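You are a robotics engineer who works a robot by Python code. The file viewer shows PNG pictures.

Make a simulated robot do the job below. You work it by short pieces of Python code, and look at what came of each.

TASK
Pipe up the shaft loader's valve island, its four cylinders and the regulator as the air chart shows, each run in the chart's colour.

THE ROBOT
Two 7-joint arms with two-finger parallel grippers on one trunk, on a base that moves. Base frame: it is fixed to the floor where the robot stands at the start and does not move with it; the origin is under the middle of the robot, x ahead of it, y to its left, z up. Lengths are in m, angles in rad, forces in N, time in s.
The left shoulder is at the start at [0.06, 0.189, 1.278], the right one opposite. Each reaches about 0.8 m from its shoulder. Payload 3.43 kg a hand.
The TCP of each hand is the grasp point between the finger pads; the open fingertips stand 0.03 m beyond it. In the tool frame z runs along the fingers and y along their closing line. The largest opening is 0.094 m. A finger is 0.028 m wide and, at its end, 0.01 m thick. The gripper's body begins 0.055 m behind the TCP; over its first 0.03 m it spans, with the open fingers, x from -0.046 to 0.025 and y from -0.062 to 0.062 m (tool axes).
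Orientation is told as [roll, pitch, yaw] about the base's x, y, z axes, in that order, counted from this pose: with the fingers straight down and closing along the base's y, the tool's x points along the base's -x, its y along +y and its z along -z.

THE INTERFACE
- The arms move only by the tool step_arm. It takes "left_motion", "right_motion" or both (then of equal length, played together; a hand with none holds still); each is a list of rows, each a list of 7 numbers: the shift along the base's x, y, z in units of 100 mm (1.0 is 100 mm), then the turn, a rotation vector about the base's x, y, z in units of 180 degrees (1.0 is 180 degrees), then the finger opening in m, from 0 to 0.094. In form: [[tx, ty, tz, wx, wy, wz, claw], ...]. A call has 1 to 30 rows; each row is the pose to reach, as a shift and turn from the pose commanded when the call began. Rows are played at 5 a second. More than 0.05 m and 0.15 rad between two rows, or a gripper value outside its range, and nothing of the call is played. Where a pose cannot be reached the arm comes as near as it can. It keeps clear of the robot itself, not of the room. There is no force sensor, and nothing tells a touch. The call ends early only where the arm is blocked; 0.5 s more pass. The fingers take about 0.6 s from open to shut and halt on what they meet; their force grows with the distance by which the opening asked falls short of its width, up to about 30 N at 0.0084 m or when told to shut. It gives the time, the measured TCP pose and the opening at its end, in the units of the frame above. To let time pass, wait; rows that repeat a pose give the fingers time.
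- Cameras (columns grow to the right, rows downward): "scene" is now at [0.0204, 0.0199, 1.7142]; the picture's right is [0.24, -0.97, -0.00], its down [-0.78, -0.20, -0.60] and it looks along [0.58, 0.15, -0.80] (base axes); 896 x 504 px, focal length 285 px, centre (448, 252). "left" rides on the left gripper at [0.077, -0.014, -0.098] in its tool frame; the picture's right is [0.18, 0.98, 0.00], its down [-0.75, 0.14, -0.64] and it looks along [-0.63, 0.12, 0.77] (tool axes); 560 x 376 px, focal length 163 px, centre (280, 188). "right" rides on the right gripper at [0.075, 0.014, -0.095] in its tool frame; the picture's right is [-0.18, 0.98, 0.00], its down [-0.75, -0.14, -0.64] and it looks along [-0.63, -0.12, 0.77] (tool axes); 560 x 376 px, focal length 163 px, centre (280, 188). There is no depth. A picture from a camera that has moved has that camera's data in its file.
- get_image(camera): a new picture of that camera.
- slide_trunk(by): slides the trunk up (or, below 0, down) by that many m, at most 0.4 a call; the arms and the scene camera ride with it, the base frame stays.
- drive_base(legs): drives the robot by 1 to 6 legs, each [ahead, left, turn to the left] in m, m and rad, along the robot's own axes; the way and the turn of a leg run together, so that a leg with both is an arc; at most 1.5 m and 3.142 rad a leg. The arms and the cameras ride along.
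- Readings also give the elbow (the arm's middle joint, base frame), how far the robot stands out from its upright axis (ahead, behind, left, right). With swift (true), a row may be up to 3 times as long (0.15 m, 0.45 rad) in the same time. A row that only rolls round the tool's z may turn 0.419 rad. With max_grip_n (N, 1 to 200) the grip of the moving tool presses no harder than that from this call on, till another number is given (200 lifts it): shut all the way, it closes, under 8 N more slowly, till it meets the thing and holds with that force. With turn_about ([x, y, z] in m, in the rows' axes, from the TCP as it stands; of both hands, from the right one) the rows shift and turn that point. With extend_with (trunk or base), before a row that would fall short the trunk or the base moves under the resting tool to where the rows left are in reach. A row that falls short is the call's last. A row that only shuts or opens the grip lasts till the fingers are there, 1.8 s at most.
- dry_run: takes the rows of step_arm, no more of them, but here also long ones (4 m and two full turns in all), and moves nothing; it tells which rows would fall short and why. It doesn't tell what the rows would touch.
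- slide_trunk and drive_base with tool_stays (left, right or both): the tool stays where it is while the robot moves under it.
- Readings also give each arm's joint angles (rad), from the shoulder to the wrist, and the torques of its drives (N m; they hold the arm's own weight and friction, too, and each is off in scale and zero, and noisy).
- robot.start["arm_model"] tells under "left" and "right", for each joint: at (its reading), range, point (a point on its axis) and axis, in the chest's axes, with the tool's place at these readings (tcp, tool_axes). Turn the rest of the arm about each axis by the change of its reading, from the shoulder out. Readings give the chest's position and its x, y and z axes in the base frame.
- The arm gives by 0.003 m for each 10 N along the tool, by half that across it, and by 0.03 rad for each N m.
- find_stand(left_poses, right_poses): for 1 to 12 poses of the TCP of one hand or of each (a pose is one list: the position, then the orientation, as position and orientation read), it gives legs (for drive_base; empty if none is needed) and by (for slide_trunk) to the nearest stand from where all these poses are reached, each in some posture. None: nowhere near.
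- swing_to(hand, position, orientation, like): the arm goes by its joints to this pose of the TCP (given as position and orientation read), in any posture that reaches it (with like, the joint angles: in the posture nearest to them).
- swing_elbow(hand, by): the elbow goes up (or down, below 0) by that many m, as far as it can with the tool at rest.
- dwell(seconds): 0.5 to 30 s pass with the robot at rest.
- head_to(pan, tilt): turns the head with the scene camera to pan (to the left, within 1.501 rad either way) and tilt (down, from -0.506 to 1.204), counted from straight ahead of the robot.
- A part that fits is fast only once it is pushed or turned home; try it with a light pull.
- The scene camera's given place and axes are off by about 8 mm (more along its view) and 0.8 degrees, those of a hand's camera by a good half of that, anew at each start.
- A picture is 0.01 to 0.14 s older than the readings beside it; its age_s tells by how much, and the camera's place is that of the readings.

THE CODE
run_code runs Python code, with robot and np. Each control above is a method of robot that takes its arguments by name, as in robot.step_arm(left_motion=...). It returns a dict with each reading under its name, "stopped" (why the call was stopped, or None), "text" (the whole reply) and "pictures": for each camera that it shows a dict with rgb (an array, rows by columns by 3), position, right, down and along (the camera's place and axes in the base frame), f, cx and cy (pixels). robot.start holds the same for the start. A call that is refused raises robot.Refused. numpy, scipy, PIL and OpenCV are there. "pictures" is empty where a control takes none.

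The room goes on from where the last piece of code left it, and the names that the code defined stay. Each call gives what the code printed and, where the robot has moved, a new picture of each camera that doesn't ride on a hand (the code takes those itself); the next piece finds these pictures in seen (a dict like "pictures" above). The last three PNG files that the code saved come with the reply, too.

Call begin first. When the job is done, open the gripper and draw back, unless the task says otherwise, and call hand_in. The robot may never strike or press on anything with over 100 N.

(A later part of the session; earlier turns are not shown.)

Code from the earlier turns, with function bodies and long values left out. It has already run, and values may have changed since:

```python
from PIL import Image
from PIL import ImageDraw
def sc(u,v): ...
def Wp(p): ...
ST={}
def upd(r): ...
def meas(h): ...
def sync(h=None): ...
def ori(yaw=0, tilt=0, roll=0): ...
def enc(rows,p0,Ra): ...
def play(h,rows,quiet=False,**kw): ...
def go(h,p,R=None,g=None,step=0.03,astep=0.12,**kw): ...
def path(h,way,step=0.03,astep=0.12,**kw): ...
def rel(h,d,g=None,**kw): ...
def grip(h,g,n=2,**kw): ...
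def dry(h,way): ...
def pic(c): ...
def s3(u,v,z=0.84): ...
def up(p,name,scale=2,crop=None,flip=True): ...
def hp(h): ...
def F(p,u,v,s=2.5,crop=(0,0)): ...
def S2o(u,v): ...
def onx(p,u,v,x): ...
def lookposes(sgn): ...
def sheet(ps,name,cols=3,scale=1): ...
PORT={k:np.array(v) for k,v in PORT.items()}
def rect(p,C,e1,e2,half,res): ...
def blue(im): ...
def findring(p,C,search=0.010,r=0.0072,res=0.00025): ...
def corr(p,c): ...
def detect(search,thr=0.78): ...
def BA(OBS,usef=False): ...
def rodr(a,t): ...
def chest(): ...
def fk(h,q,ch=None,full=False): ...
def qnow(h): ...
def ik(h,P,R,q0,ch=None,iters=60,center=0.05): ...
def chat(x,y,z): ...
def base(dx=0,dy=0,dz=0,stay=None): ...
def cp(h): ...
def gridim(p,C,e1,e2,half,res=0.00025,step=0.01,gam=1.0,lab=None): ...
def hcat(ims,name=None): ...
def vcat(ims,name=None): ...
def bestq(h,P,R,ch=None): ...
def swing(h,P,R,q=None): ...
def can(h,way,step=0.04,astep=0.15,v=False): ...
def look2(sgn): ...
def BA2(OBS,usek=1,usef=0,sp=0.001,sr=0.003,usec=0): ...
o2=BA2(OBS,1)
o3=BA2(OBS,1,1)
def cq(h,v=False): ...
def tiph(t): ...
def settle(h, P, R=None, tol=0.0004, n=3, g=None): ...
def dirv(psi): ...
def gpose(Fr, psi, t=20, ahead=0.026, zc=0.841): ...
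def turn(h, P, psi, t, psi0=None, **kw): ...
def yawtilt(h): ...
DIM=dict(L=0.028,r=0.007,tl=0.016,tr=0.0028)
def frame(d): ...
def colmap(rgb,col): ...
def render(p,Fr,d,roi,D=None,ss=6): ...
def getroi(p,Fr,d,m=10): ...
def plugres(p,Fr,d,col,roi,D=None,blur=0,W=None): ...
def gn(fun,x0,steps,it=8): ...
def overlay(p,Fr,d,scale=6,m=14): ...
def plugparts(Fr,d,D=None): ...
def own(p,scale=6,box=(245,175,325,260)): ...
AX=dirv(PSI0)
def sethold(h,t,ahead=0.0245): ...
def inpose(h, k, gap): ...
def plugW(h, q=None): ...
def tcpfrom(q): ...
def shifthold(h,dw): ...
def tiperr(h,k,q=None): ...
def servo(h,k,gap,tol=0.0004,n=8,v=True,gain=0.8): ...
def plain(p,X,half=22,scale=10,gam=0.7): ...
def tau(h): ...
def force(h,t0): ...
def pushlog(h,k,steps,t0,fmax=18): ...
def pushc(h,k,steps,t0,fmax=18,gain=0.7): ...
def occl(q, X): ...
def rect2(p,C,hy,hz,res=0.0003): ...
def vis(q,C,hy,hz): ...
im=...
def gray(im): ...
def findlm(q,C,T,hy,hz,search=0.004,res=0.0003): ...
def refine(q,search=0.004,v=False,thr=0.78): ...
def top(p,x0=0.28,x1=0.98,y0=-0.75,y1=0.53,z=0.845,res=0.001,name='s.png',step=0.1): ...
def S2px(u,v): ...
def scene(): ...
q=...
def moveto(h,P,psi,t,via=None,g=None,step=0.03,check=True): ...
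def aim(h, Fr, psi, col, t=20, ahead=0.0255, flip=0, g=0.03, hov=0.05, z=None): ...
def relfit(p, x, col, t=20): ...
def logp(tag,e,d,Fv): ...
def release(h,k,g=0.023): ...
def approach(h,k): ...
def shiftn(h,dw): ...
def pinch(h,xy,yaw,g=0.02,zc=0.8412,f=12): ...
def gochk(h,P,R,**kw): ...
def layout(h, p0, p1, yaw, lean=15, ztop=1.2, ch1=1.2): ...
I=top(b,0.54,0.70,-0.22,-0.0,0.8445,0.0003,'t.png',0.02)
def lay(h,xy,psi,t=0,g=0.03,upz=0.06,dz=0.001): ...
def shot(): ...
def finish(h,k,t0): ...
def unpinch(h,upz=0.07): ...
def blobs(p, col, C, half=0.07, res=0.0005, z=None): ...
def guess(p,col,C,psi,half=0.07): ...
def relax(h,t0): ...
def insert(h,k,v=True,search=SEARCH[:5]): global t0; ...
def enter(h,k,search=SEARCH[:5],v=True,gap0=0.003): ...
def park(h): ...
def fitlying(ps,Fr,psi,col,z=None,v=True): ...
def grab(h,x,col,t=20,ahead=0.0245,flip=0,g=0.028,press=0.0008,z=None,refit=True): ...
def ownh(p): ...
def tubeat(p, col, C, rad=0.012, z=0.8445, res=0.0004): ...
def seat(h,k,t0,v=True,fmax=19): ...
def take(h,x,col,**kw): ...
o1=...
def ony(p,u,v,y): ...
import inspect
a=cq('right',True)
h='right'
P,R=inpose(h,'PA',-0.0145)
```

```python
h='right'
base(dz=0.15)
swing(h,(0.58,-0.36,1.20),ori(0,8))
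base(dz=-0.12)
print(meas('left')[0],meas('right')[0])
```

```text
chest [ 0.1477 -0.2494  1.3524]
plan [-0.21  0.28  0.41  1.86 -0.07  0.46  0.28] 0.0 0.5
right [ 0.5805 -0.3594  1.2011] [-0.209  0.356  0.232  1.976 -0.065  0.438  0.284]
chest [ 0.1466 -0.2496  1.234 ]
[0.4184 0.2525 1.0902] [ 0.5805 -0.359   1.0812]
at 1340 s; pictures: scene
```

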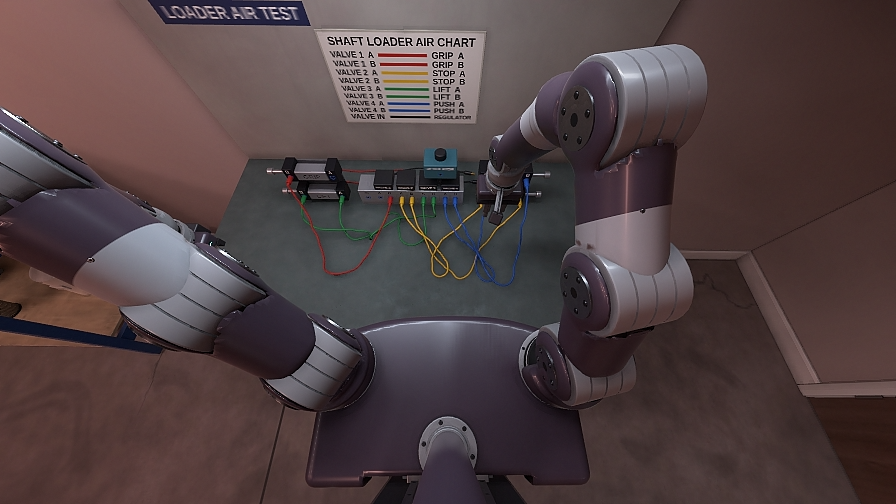

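```python
h='right'
P,R=inpose(h,'PA',-0.0145)
moveto(h,P+[-0.028,0,0.045],0,20,g=0.025)
q=cq(h,True); o1=overlay(q,PORT['PA'],AX,7,18); o2=overlay(q,PORT['PB'],AX,7,18)
gochk(h,P+[-0.008,0,0.025],R,step=0.01)
q=cq(h,True); o3=overlay(q,PORT['PA'],AX,7,18); o4=overlay(q,PORT['PB'],AX,7,18)
hcat([o1,o2,o3,o4],'t.png'); up(q,'a.png',2); print(tiperr(h,'PA',q)[0], qnow(h))
```

```text
marks ['REG', 't2B', 't3A', 't3B', 't4A', 't4B', 'tSB', 'tPA', 'STOP', 'V3', 'V4'] dpos mm [-0.2  0.2 -1.5] drot [ 0.3 -0.7 -1.5] res 1.6
marks ['REG', 't2B', 't3A', 't3B', 't4A', 't4B', 'tSB', 'tPA', 'STOP', 'V2', 'V3', 'V4'] dpos mm [-0.2  0.7  0.9] drot [-0.2 -0.8 -0.2] res 1.5
[ 0.006  -0.0001  0.0236] [-0.161  0.764  0.201  1.511 -0.183  0.328  0.339]
at 1343 s; pictures: scene, t.png, a.png
```

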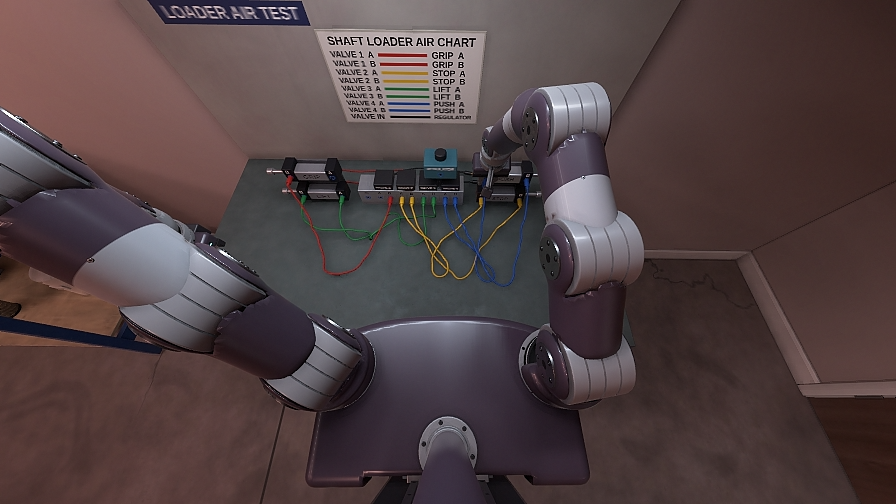

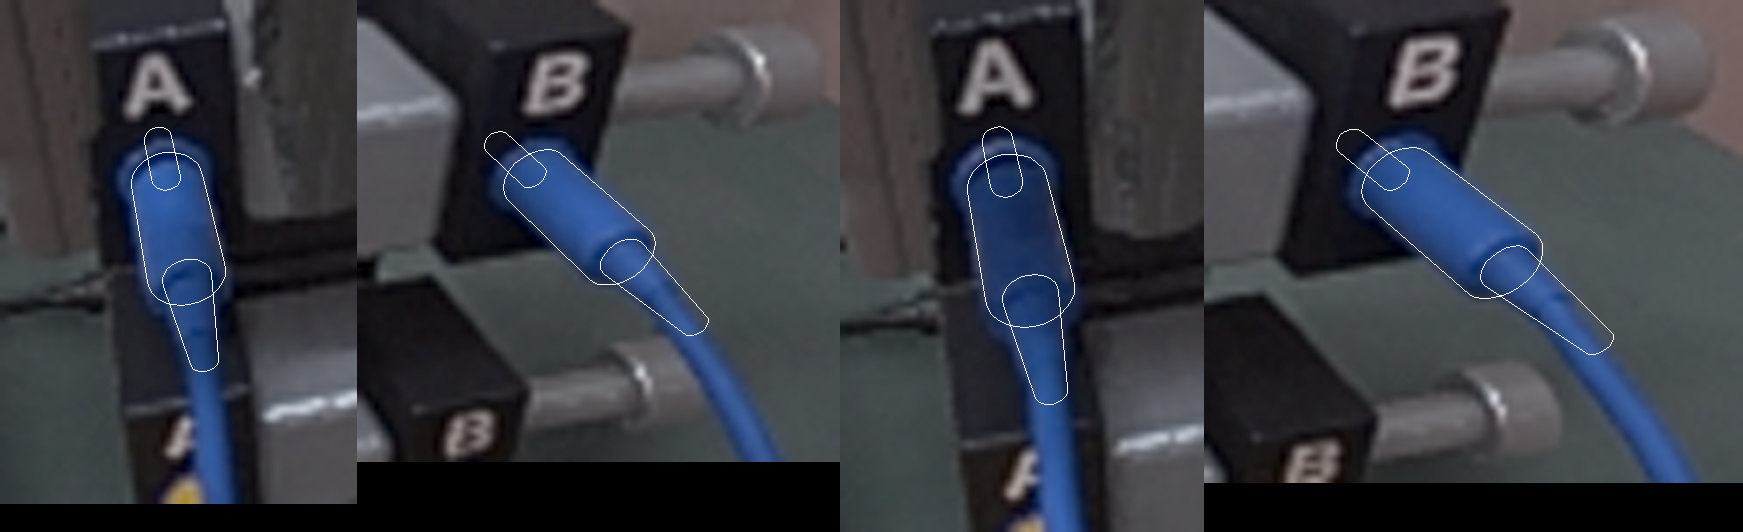

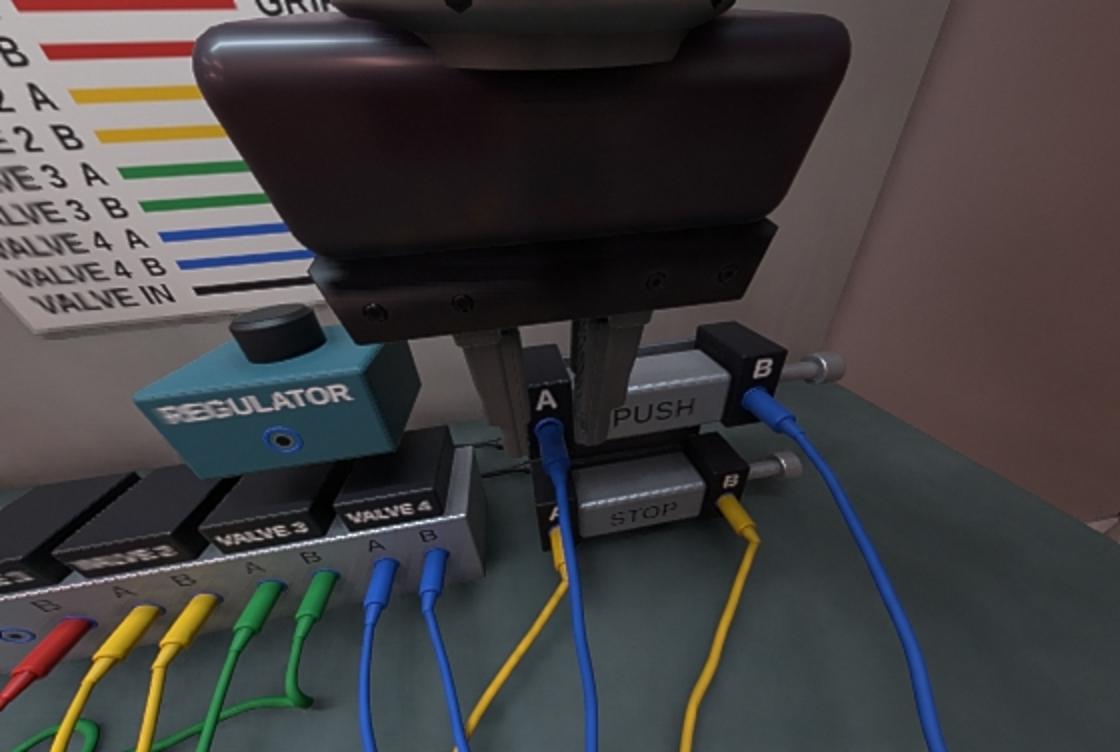

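```python
h='right'
P,R=inpose(h,'PA',-0.010)
gochk(h,P+[0,0,0.008],R,step=0.008)
gochk(h,P+[0,0,0.001],R,step=0.008)
for i in range(3):
    e,d,q=tiperr(h,'PA'); print(np.round(e*1000,1))
    er=e-[0.010,0,0]
    if np.abs(er).max()<0.0005: break
    rel(h,-0.7*er,quiet=True,step=0.004)
t0=tau(h); o1=own(q)
grip(h,0.0,3,quiet=True); print(ST['right_finger_gap'],force(h,t0))
q=cq(h); hcat([o1,own(q)],'a.png')
relax(h,t0)
print(finish(h,'PA',t0))
```

```text
[ 9.8 -0.5 -0.9]
[ 9.6 -0.5  0.1]
[ 9.5 -0.5  0.2]
0.0127 [0.3606 0.0653 0.8212]
  push 9.8/1 10.0/4 10.8/9 12.1/9 13.6/10 14.4/12 14.8/15 15.3/18 15.8/20 side [-2.5 -1. ]
  push 16.0/2 16.2/6 16.1/12 16.1/14 16.1/18 side [-0.6  0.5]
  pull 16.2/9 16.1/2 16.0/-3 15.8/-8 hole at [ 0.02 -0.4 ] home True
True
at 1360 s; pictures: scene, a.png, t.png
```

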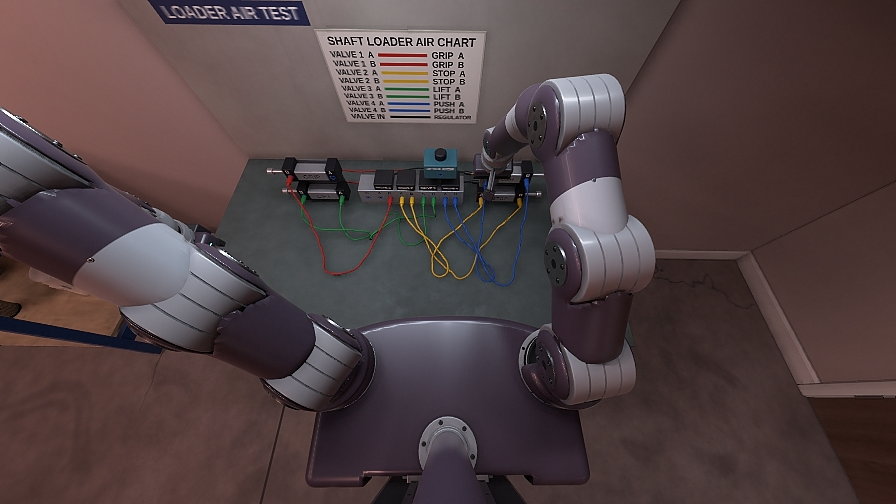

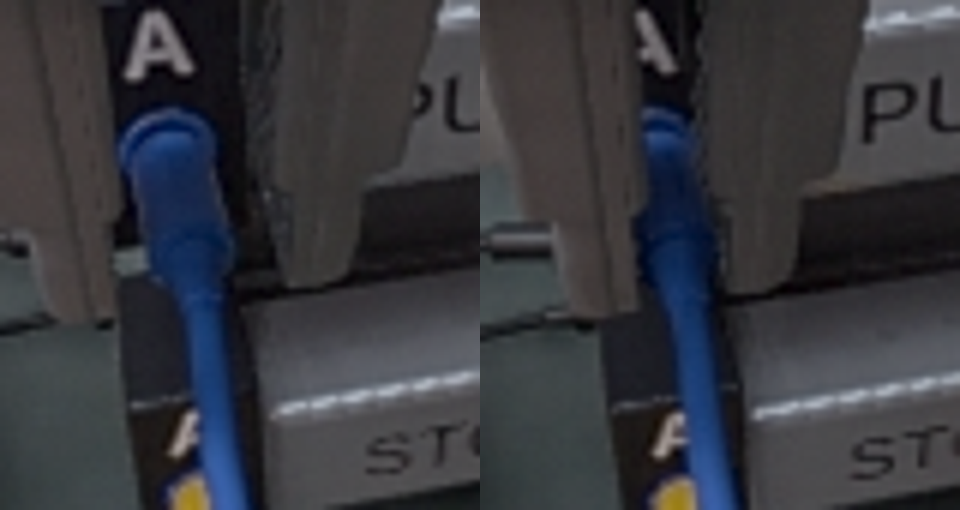

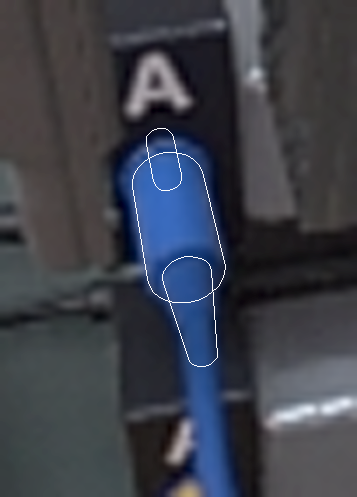

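```python
h='right'
moveto(h,(0.62,-0.40,1.08),0,12)
moveto(h,(0.45,-0.70,1.09),0,5)
base(dz=0.12)
base(0.13,0.12)
print(ST.get('stands_out'),[k for k in ST])
p=scene(); top(p,0.6,1.0,-0.62,0.42,0.846,0.0007,'s.png',0.05)
print(p['position'])
```

```text
chest [ 0.148  -0.2513  1.3503]
chest [ 0.279  -0.1293  1.351 ]
None ['stopped', 'text', 'time', 'left_position', 'left_orientation', 'left_finger_gap', 'left_joint angles', 'left_joint torques', 'left_elbow', 'right_position', 'right_orientation', 'right_finger_gap', 'right_joint angles', 'right_joint torques', 'right_elbow', 'trunk travel left (down, up)', 'robot x, y, heading', 'stands out', 'chest position', 'chest axes', 'head pan, tilt', "right joints allow a turn about the tool's z of", "left joints allow a turn about the tool's z of", 'left hand out of reach, approached as far as the arm can', 'right hand out of reach, approached as far as the arm can']
[ 0.2895 -0.1203  1.7738]
at 1368 s; pictures: scene, s.png
```

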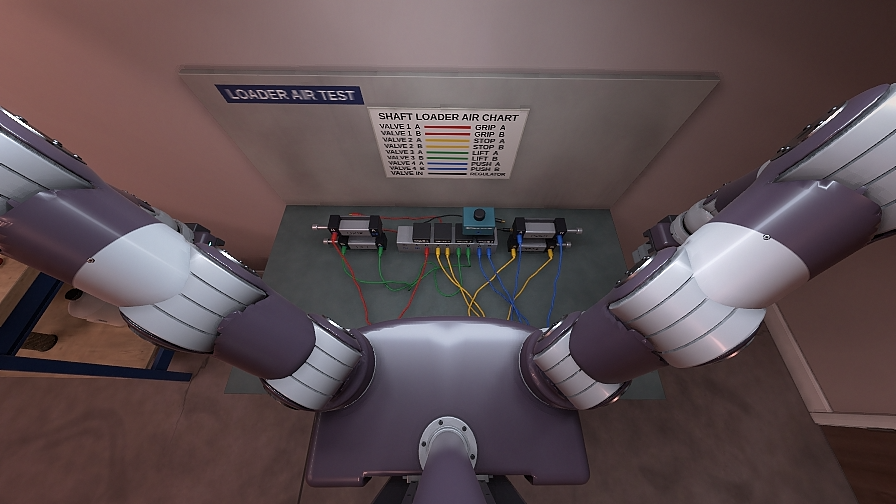

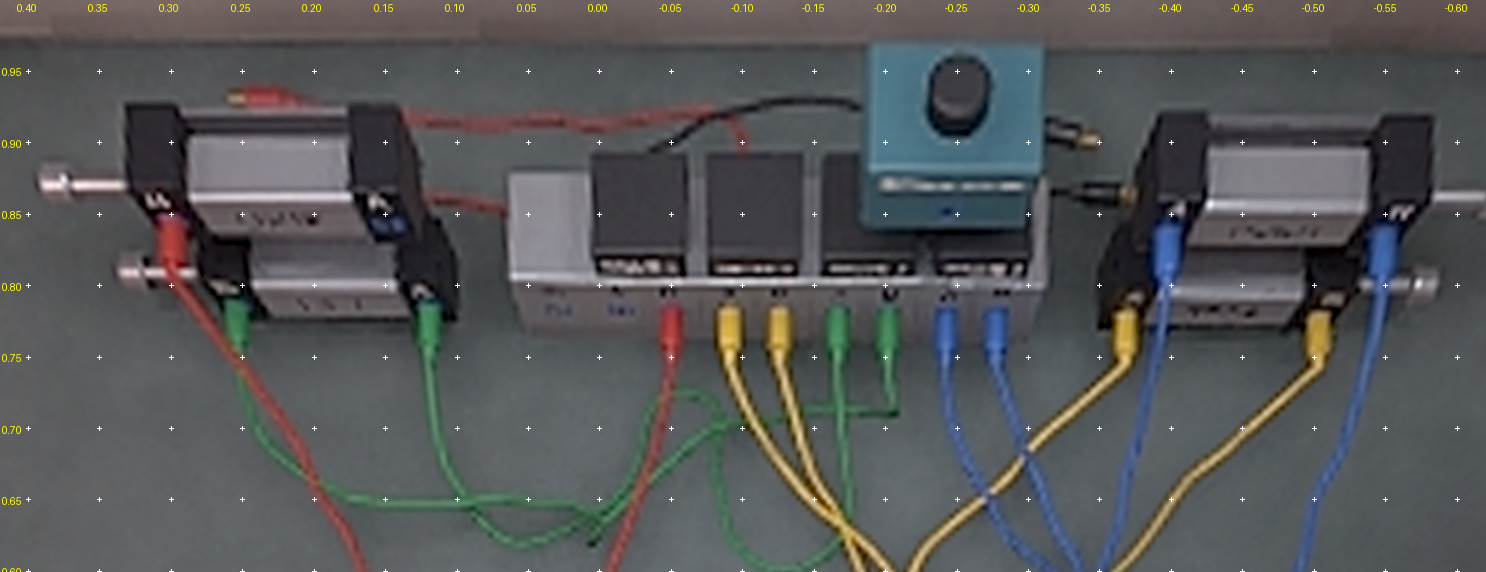

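```python
print(ST['stands out'], ST['trunk travel left (down, up)'])
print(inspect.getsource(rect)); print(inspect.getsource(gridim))
h='left'; print(qnow(h),meas(h)[0])
moveto(h,(0.72,0.1,1.28),0,0)
moveto(h,(0.72,-0.10,1.30),-90,0)
upd(robot.head_to(pan=0,tilt=0.6))
p=scene()
im=rect(p,np.array([0.72,-0.10,1.40]),(0,-1,0),(0,0,-1),0.16,0.0005)
I=Image.fromarray((255*(im/255.)**0.7).astype('u1')); d=ImageDraw.Draw(I); c0=im.shape[0]//2
for a in np.arange(-0.15,0.151,0.025):
    for b in np.arange(-0.15,0.151,0.025):
        u=c0+a/0.0005; v=c0+b/0.0005; d.line([u-2,v,u+2,v],fill='yellow'); d.line([u,v-2,u,v+2],fill='yellow')
I.save('a.png'); print(qnow(h))
```

```text
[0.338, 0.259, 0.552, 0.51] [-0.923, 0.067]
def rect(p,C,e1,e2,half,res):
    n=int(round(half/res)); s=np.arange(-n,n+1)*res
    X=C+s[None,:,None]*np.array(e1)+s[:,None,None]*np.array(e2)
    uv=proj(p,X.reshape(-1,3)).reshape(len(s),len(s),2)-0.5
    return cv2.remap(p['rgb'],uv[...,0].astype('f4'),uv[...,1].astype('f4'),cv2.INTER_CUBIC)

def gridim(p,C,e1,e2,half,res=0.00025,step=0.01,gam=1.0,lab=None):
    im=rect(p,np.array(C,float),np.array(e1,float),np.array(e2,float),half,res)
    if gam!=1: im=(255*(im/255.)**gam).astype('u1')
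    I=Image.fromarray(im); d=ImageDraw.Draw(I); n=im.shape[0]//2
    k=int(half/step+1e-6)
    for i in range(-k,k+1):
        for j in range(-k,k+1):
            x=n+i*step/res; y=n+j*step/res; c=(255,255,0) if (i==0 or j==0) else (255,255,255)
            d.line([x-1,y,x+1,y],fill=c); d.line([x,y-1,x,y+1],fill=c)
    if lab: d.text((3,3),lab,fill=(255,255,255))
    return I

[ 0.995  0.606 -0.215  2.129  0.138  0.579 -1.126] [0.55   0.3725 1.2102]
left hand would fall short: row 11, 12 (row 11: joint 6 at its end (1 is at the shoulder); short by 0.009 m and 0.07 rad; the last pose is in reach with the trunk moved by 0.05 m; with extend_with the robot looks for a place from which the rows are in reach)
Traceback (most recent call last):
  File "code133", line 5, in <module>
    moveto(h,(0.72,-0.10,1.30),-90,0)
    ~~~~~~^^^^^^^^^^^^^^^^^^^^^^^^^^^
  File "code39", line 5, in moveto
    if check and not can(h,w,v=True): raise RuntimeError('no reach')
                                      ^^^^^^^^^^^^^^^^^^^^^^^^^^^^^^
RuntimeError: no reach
at 1372 s; pictures: scene
```

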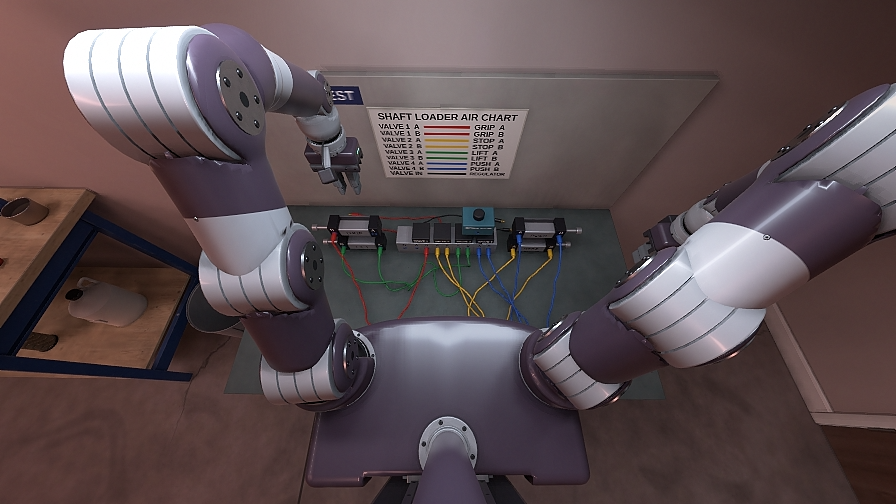

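```python
h='left'
def sideview(p,C,half=0.16,res=0.0005):
    im=rect(p,np.array(C),(0,-1,0),(0,0,-1),half,res)
    I=Image.fromarray((255*(im/255.)**0.7).astype('u1')); d=ImageDraw.Draw(I); c0=im.shape[0]//2
    for a in np.arange(-0.15,0.151,0.025):
        for b in np.arange(-0.15,0.151,0.025):
            u=c0+a/res; v=c0+b/res; col='red' if abs(a)<1e-6 else 'yellow'; d.line([u-2,v,u+2,v],fill=col); d.line([u,v-2,u,v+2],fill=col)
    return I
moveto(h,(0.76,-0.12,1.22),0,0)
upd(robot.head_to(pan=0,tilt=0.75))
p=scene(); i1=sideview(p,(0.76,-0.12,1.32))
moveto(h,(0.76,-0.12,1.22),-90,0)
p=scene(); i2=sideview(p,(0.76,-0.12,1.32))
hcat([i1,i2],'a.png'); print(qnow(h))
a=cp(h); top(a,0.7,1.0,-0.45,0.2,0.846,0.0005,'s.png',0.05)
```

```text
[-0.415  0.768 -0.145  1.648  0.     0.873 -1.171]
at 1379 s; pictures: scene, a.png, s.png
```

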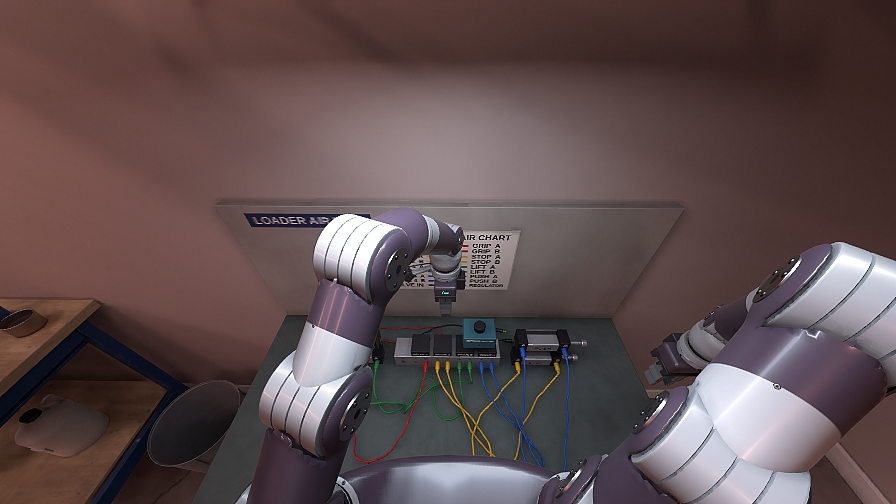

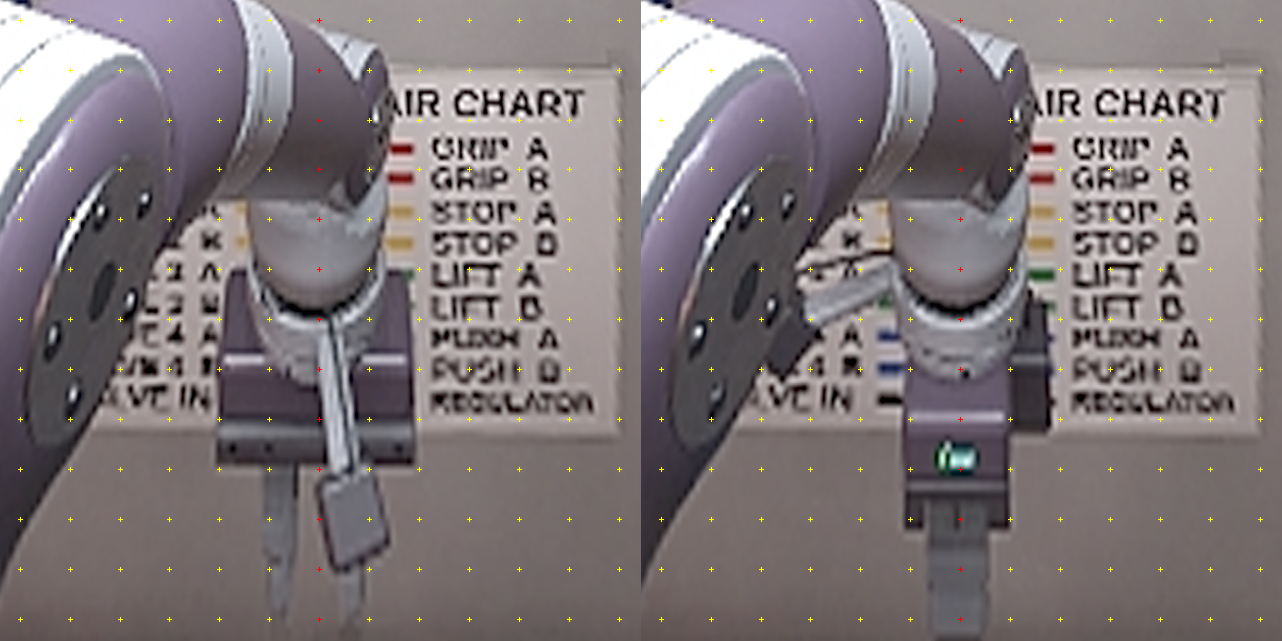

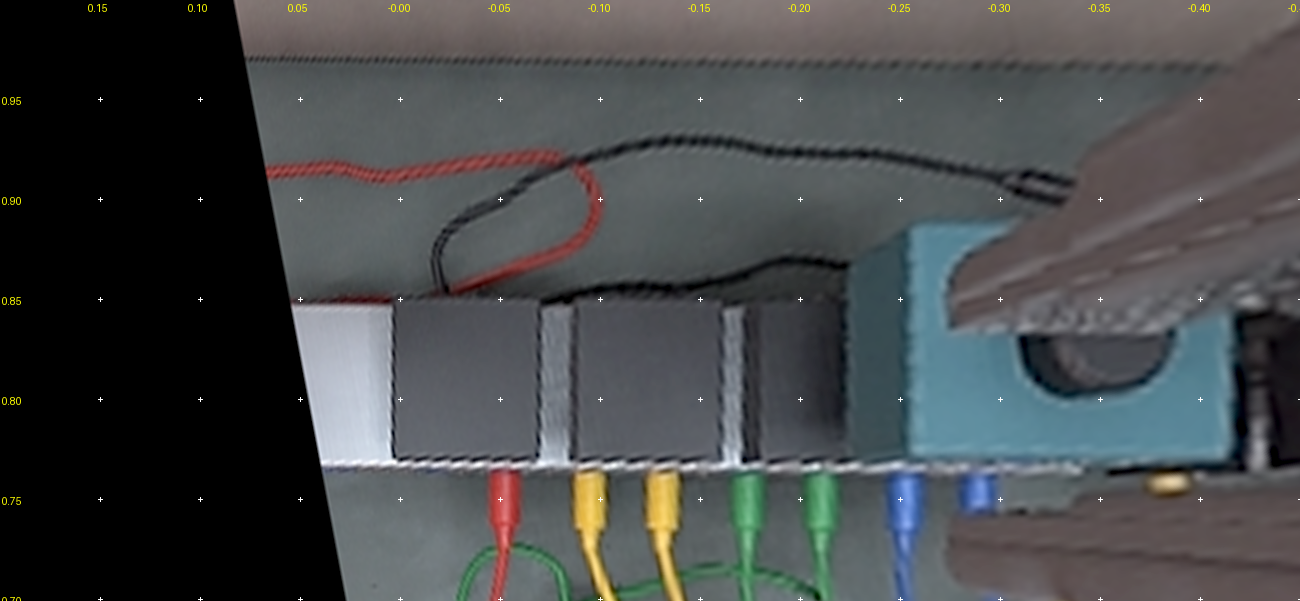

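```python
upd(robot.head_to(pan=0,tilt=1.1))
for cx in (0.28,0.32,0.35):
  for cy in (-0.13,-0.2):
    for cz in (1.12,1.2):
        out=[]
        for P,yaw in (((0.893,-0.04,0.871),-52),((0.893,-0.04,1.05),-52),((0.905,-0.095,0.871),-90)):
            q,e,mg=bestq('left',P,ori(yaw,0),chat(cx,cy,cz)); out.append((round(e,4),round(mg,2),round(q[3],2)))
        print(cx,cy,cz,out)
print(ST['stands out'])
```

```text
0.28 -0.13 1.12 [(np.float64(0.0074), np.float64(0.0), np.float64(1.0)), (np.float64(0.0569), np.float64(0.0), np.float64(1.41)), (np.float64(0.0229), np.float64(0.0), np.float64(0.95))]
0.28 -0.13 1.2 [(np.float64(0.0005), np.float64(0.0), np.float64(0.83)), (np.float64(0.0306), np.float64(0.0), np.float64(1.33)), (np.float64(0.0184), np.float64(0.0), np.float64(0.88))]
0.28 -0.2 1.12 [(np.float64(0.0021), np.float64(0.0), np.float64(1.07)), (np.float64(0.0541), np.float64(0.0), np.float64(1.46)), (np.float64(0.0136), np.float64(0.0), np.float64(0.99))]
0.28 -0.2 1.2 [(np.float64(0.0), np.float64(0.03), np.float64(0.77)), (np.float64(0.026), np.float64(0.0), np.float64(1.34)), (np.float64(0.0076), np.float64(0.0), np.float64(0.75))]
0.32 -0.13 1.12 [(np.float64(0.0), np.float64(0.1), np.float64(1.07)), (np.float64(0.0396), np.float64(0.0), np.float64(1.54)), (np.float64(0.0), np.float64(0.0), np.float64(0.95))]
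0.32 -0.13 1.2 [(np.float64(0.0), np.float64(0.19), np.float64(0.96)), (np.float64(0.0097), np.float64(0.0), np.float64(1.31)), (np.float64(0.0), np.float64(0.07), np.float64(0.82))]
0.32 -0.2 1.12 [(np.float64(0.0), np.float64(0.13), np.float64(1.11)), (np.float64(0.0345), np.float64(0.0), np.float64(1.53)), (np.float64(0.0), np.float64(0.06), np.float64(1.02))]
0.32 -0.2 1.2 [(np.float64(0.0), np.float64(0.23), np.float64(1.0)), (np.float64(0.0044), np.float64(0.0), np.float64(1.4)), (np.float64(0.0), np.float64(0.15), np.float64(0.91))]
0.35 -0.13 1.12 [(np.float64(0.0), np.float64(0.2), np.float64(1.21)), (np.float64(0.0259), np.float64(0.0), np.float64(1.6)), (np.float64(0.0), np.float64(0.11), np.float64(1.09))]
0.35 -0.13 1.2 [(np.float64(0.0), np.float64(0.3), np.float64(1.07)), (np.float64(0.0), np.float64(0.02), np.float64(1.28)), (np.float64(0.0), np.float64(0.21), np.float64(0.98))]
0.35 -0.2 1.12 [(np.float64(0.0), np.float64(0.23), np.float64(1.25)), (np.float64(0.0226), np.float64(0.0), np.float64(1.64)), (np.float64(0.0), np.float64(0.17), np.float64(1.16))]
0.35 -0.2 1.2 [(np.float64(0.0), np.float64(0.33), np.float64(1.11)), (np.float64(0.0), np.float64(0.04), np.float64(1.32)), (np.float64(0.0), np.float64(0.27), np.float64(1.05))]
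[0.535, 0.259, 0.274, 0.512]
at 1380 s; pictures: scene
```

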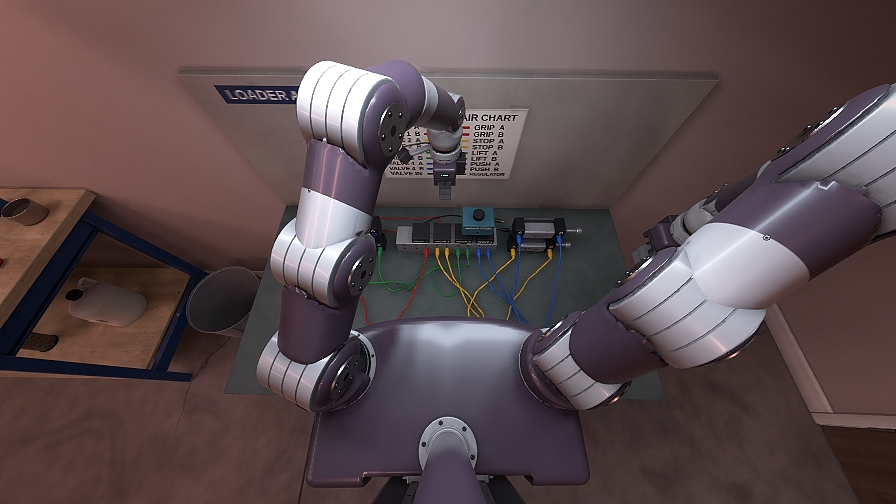

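```python
h='right'; print(meas(h)[0],qnow(h))
moveto(h,(0.45,-0.66,1.10),60,0)
moveto(h,(0.40,-0.62,1.05),100,15)
a=cp(h); up(a,'a.png',2)
im=rect(a,np.array([0.25,-0.20,0.95]),(1,0,0),(0,0,-1),0.35,0.001)
I=Image.fromarray((255*(im/255.)**0.7).astype('u1')); d=ImageDraw.Draw(I); c0=im.shape[0]//2
for x_ in np.arange(-0.1,0.61,0.1):
    for z_ in np.arange(0.6,1.31,0.1):
        u=c0+(x_-0.25)/0.001; v=c0-(z_-0.95)/0.001; d.line([u-2,v,u+2,v],fill='yellow'); d.line([u,v-2,u,v+2],fill='yellow'); d.text((u+2,v),'%.1f,%.1f'%(x_,z_),fill='yellow')
I.save('s.png')
```

```text
[ 0.5798 -0.5846  1.2067] [ 0.888  0.312  0.255  1.977  0.127  0.539 -0.986]
right hand would fall short: row 5, 6 (row 5: joint 7 at its end (1 is at the shoulder); short by 0.006 m and 0.052 rad; no clear posture reaches the last pose from here; it does with the base 0.1 m ahead and 0.0 to the left; it does with the tool turned by [0.14, -0.209, -0.07] rad about the base axes; with extend_with the robot looks for a place from which the rows are in reach)
Traceback (most recent call last):
  File "code136", line 3, in <module>
    moveto(h,(0.40,-0.62,1.05),100,15)
    ~~~~~~^^^^^^^^^^^^^^^^^^^^^^^^^^^^
  File "code39", line 5, in moveto
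    if check and not can(h,w,v=True): raise RuntimeError('no reach')
                                      ^^^^^^^^^^^^^^^^^^^^^^^^^^^^^^
RuntimeError: no reach
at 1383 s; pictures: scene
```

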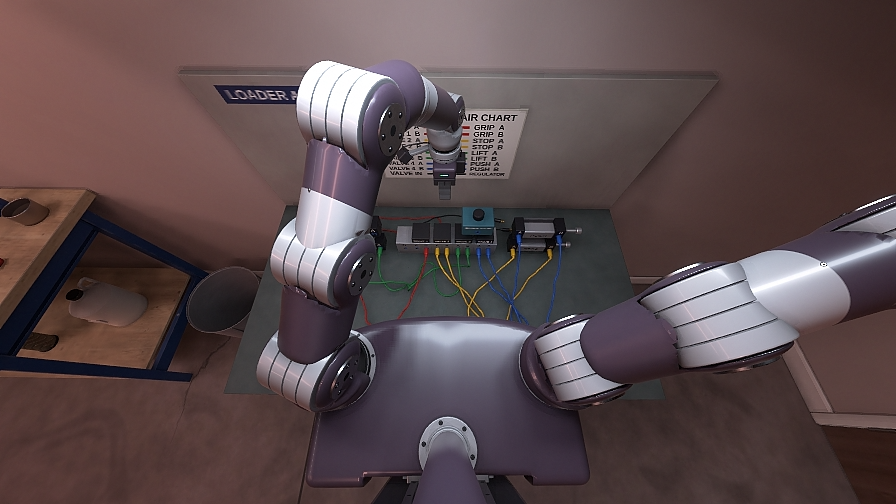

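```python
h='right'
moveto(h,(0.45,-0.66,1.10),75,5)
a=cp(h); up(a,'a.png',2)
im=rect(a,np.array([0.25,-0.20,0.95]),(1,0,0),(0,0,-1),0.35,0.001)
I=Image.fromarray((255*(im/255.)**0.7).astype('u1')); d=ImageDraw.Draw(I); c0=im.shape[0]//2
for x_ in np.arange(-0.1,0.61,0.1):
    for z_ in np.arange(0.6,1.31,0.1):
        u=c0+(x_-0.25)/0.001; v=c0-(z_-0.95)/0.001; d.line([u-2,v,u+2,v],fill='yellow'); d.line([u,v-2,u,v+2],fill='yellow'); d.text((u+2,v),'%.1f,%.1f'%(x_,z_),fill='yellow')
I.save('s.png')
```

```text
at 1385 s; pictures: scene, a.png, s.png
```

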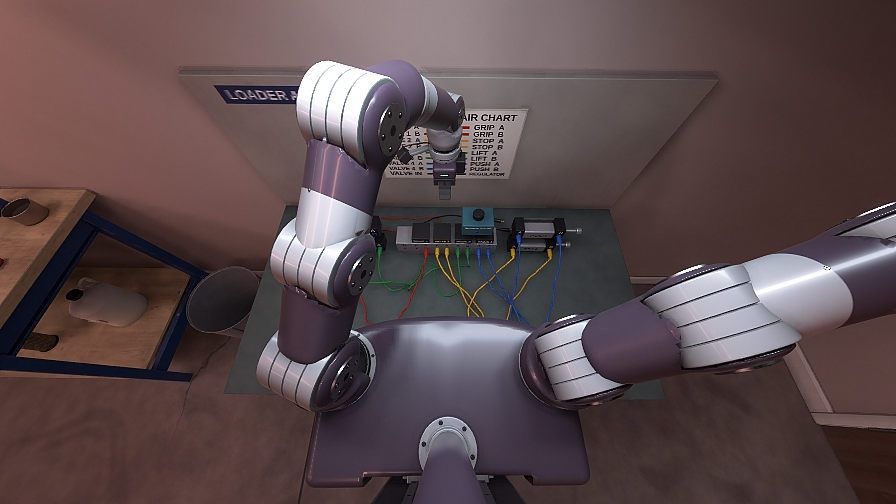

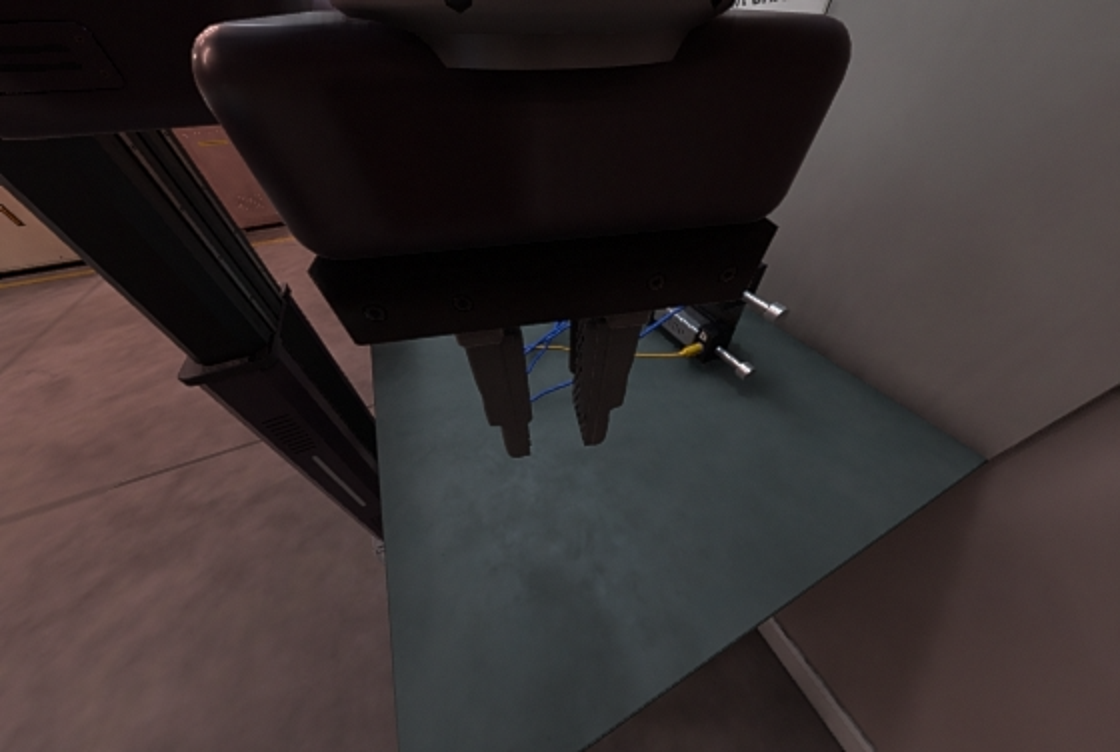

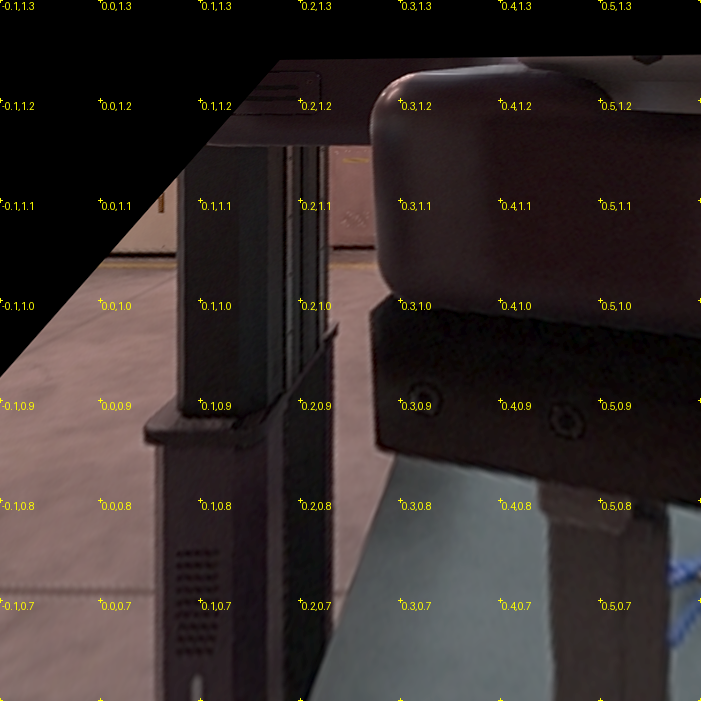

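```python
moveto('right',(0.48,-0.62,1.20),0,5)
h='left'
moveto(h,(0.73,0.02,1.22),-52,0,g=0.018)
base(0.06,-0.04)
base(dz=-0.13)
print(meas(h)[0])
moveto(h,(0.885,-0.035,1.03),-52,0)
a=cp(h); top(a,0.8,1.0,-0.25,0.1,0.8445,0.0003,'s.png',0.02); up(a,'a.png',2)
print(qnow(h))
```

```text
chest [ 0.3399 -0.1708  1.3508]
chest [ 0.3369 -0.169   1.2212]
[ 0.7893 -0.0199  1.0909]
[-0.126  0.941 -0.087  1.475  0.     0.812 -0.796]
at 1395 s; pictures: scene, s.png, a.png
```

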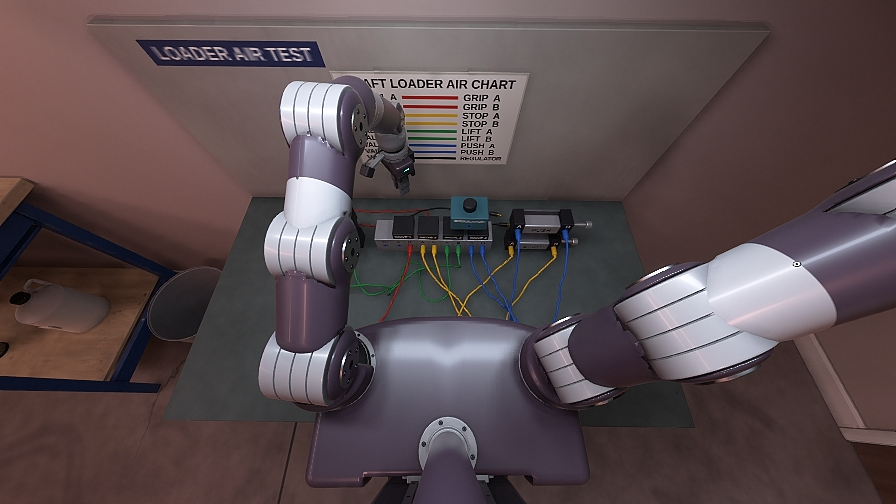

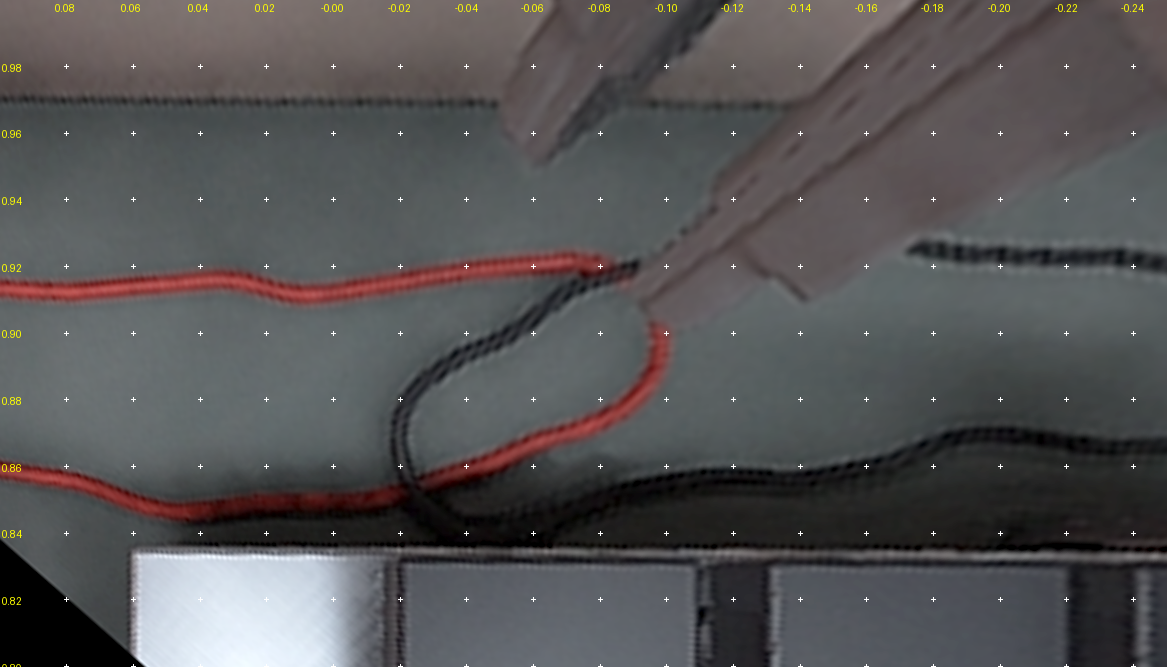

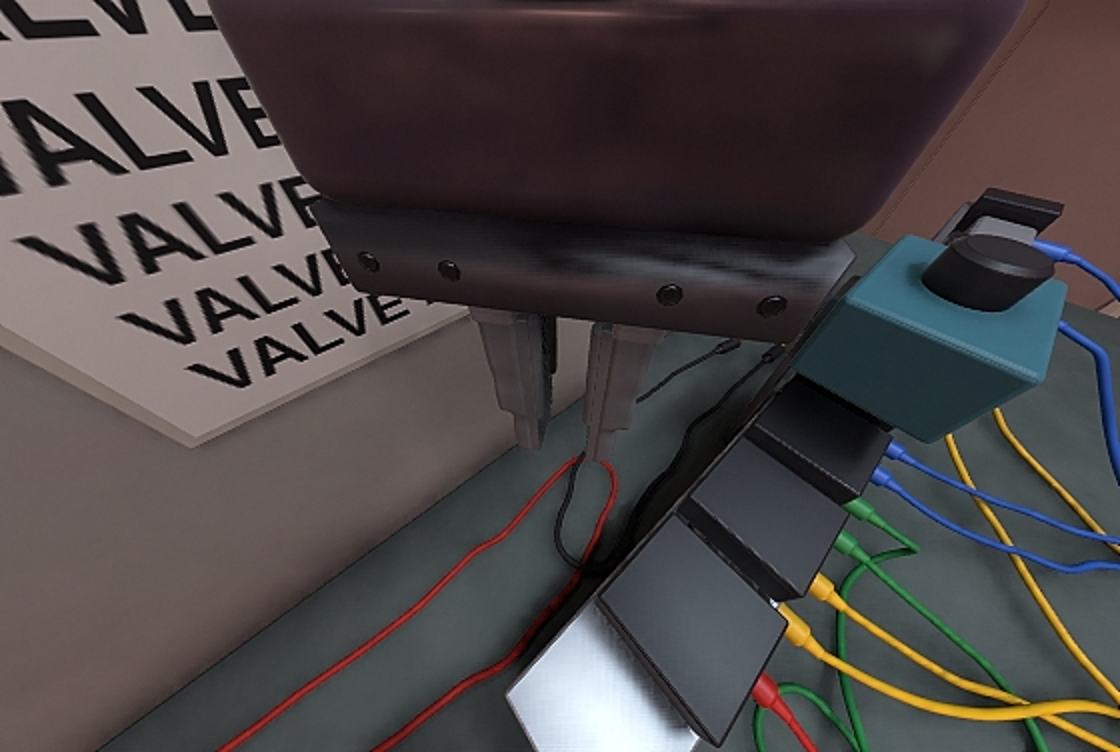

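```python
h='left'
t0=tau(h)
moveto(h,(0.889,-0.034,0.96),-52,0,step=0.015)
moveto(h,(0.889,-0.034,0.905),-52,0,step=0.012)
a=cp(h); top(a,0.83,0.98,-0.12,0.04,0.846,0.0002,'s.png',0.01); up(a,'a.png',2)
print(meas(h)[0],tcpfrom(a)[0])
c,ang=tubeat(a,'black',np.array([0.889,-0.034]),z=0.846)
```

```text
[ 0.8884 -0.0328  0.9017] [ 0.8888 -0.0327  0.9028]
tube at [ 0.8906 -0.0292] -68 thick [3.5 6.3]
at 1398 s; pictures: scene, s.png, a.png
```

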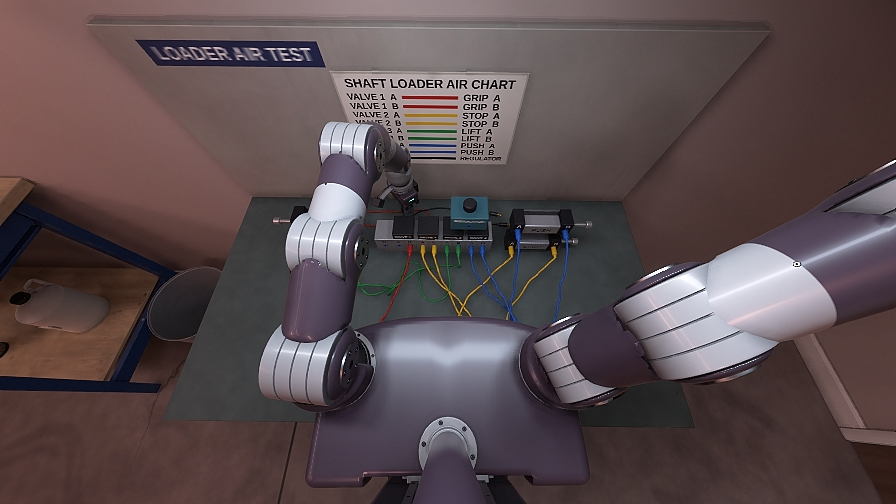

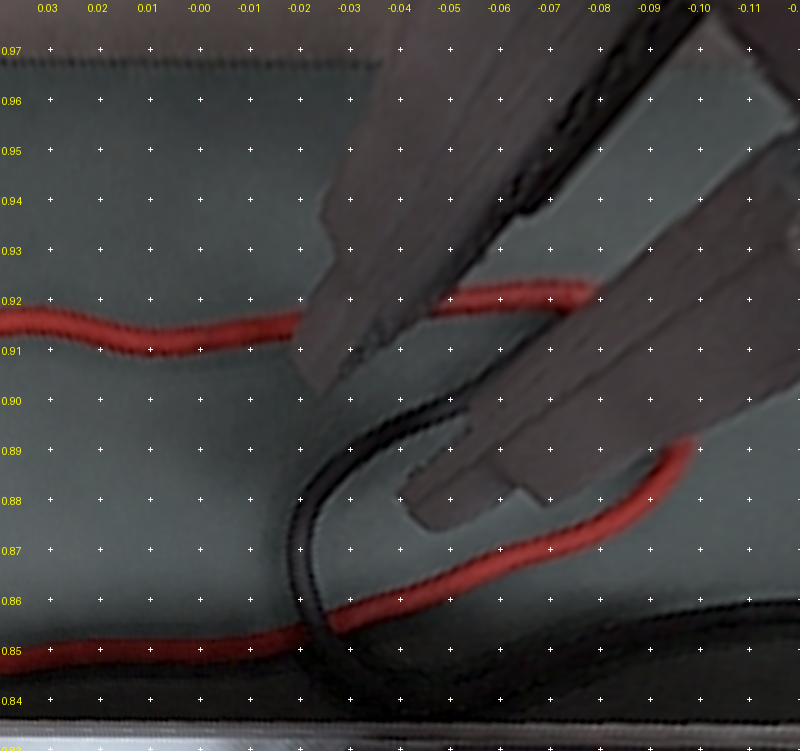

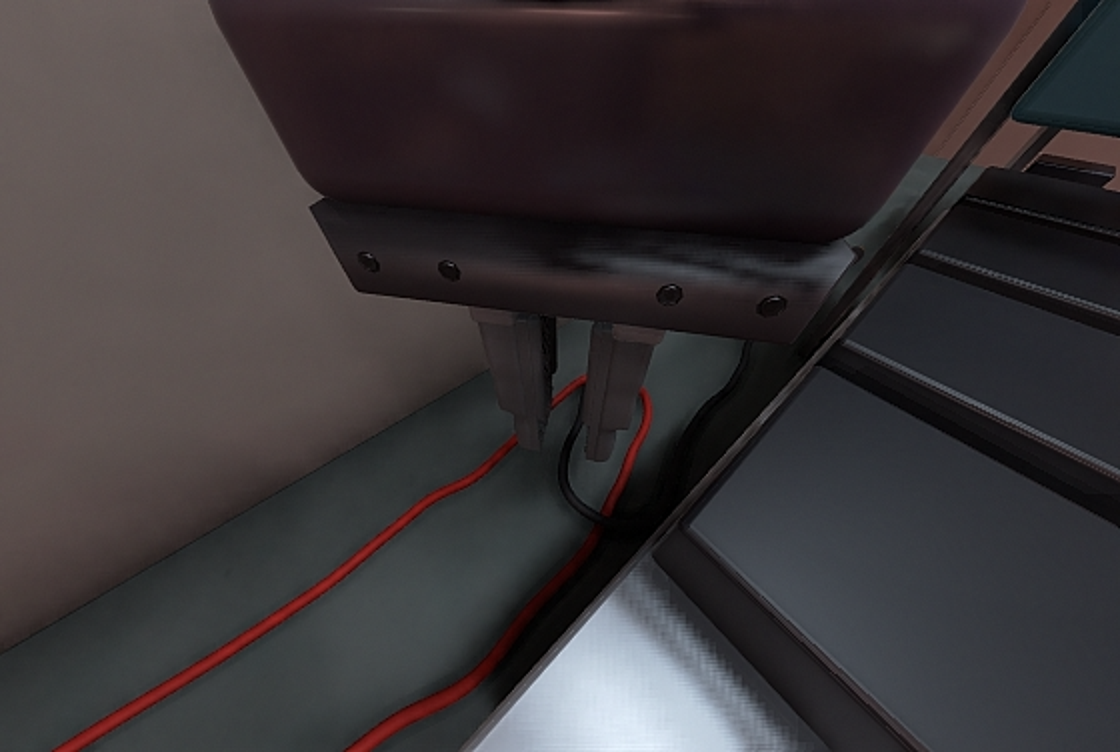

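```python
h='left'
pinch(h,(0.889,-0.0325),-52,g=0.018,zc=0.8425)
print(meas(h)[0]); a=cp(h)
rel(h,(0,0,0.04),step=0.01,quiet=True)
rel(h,(0.003,0,0.07),step=0.015,quiet=True)
b=cp(h); hcat([own(a),own(b)],'t.png'); up(b,'a.png',2); print(ST['left_finger_gap'])
```

```text
pinch gap 0.0044
[ 0.8895 -0.0322  0.8709]
0.0044
at 1404 s; pictures: scene, t.png, a.png
```

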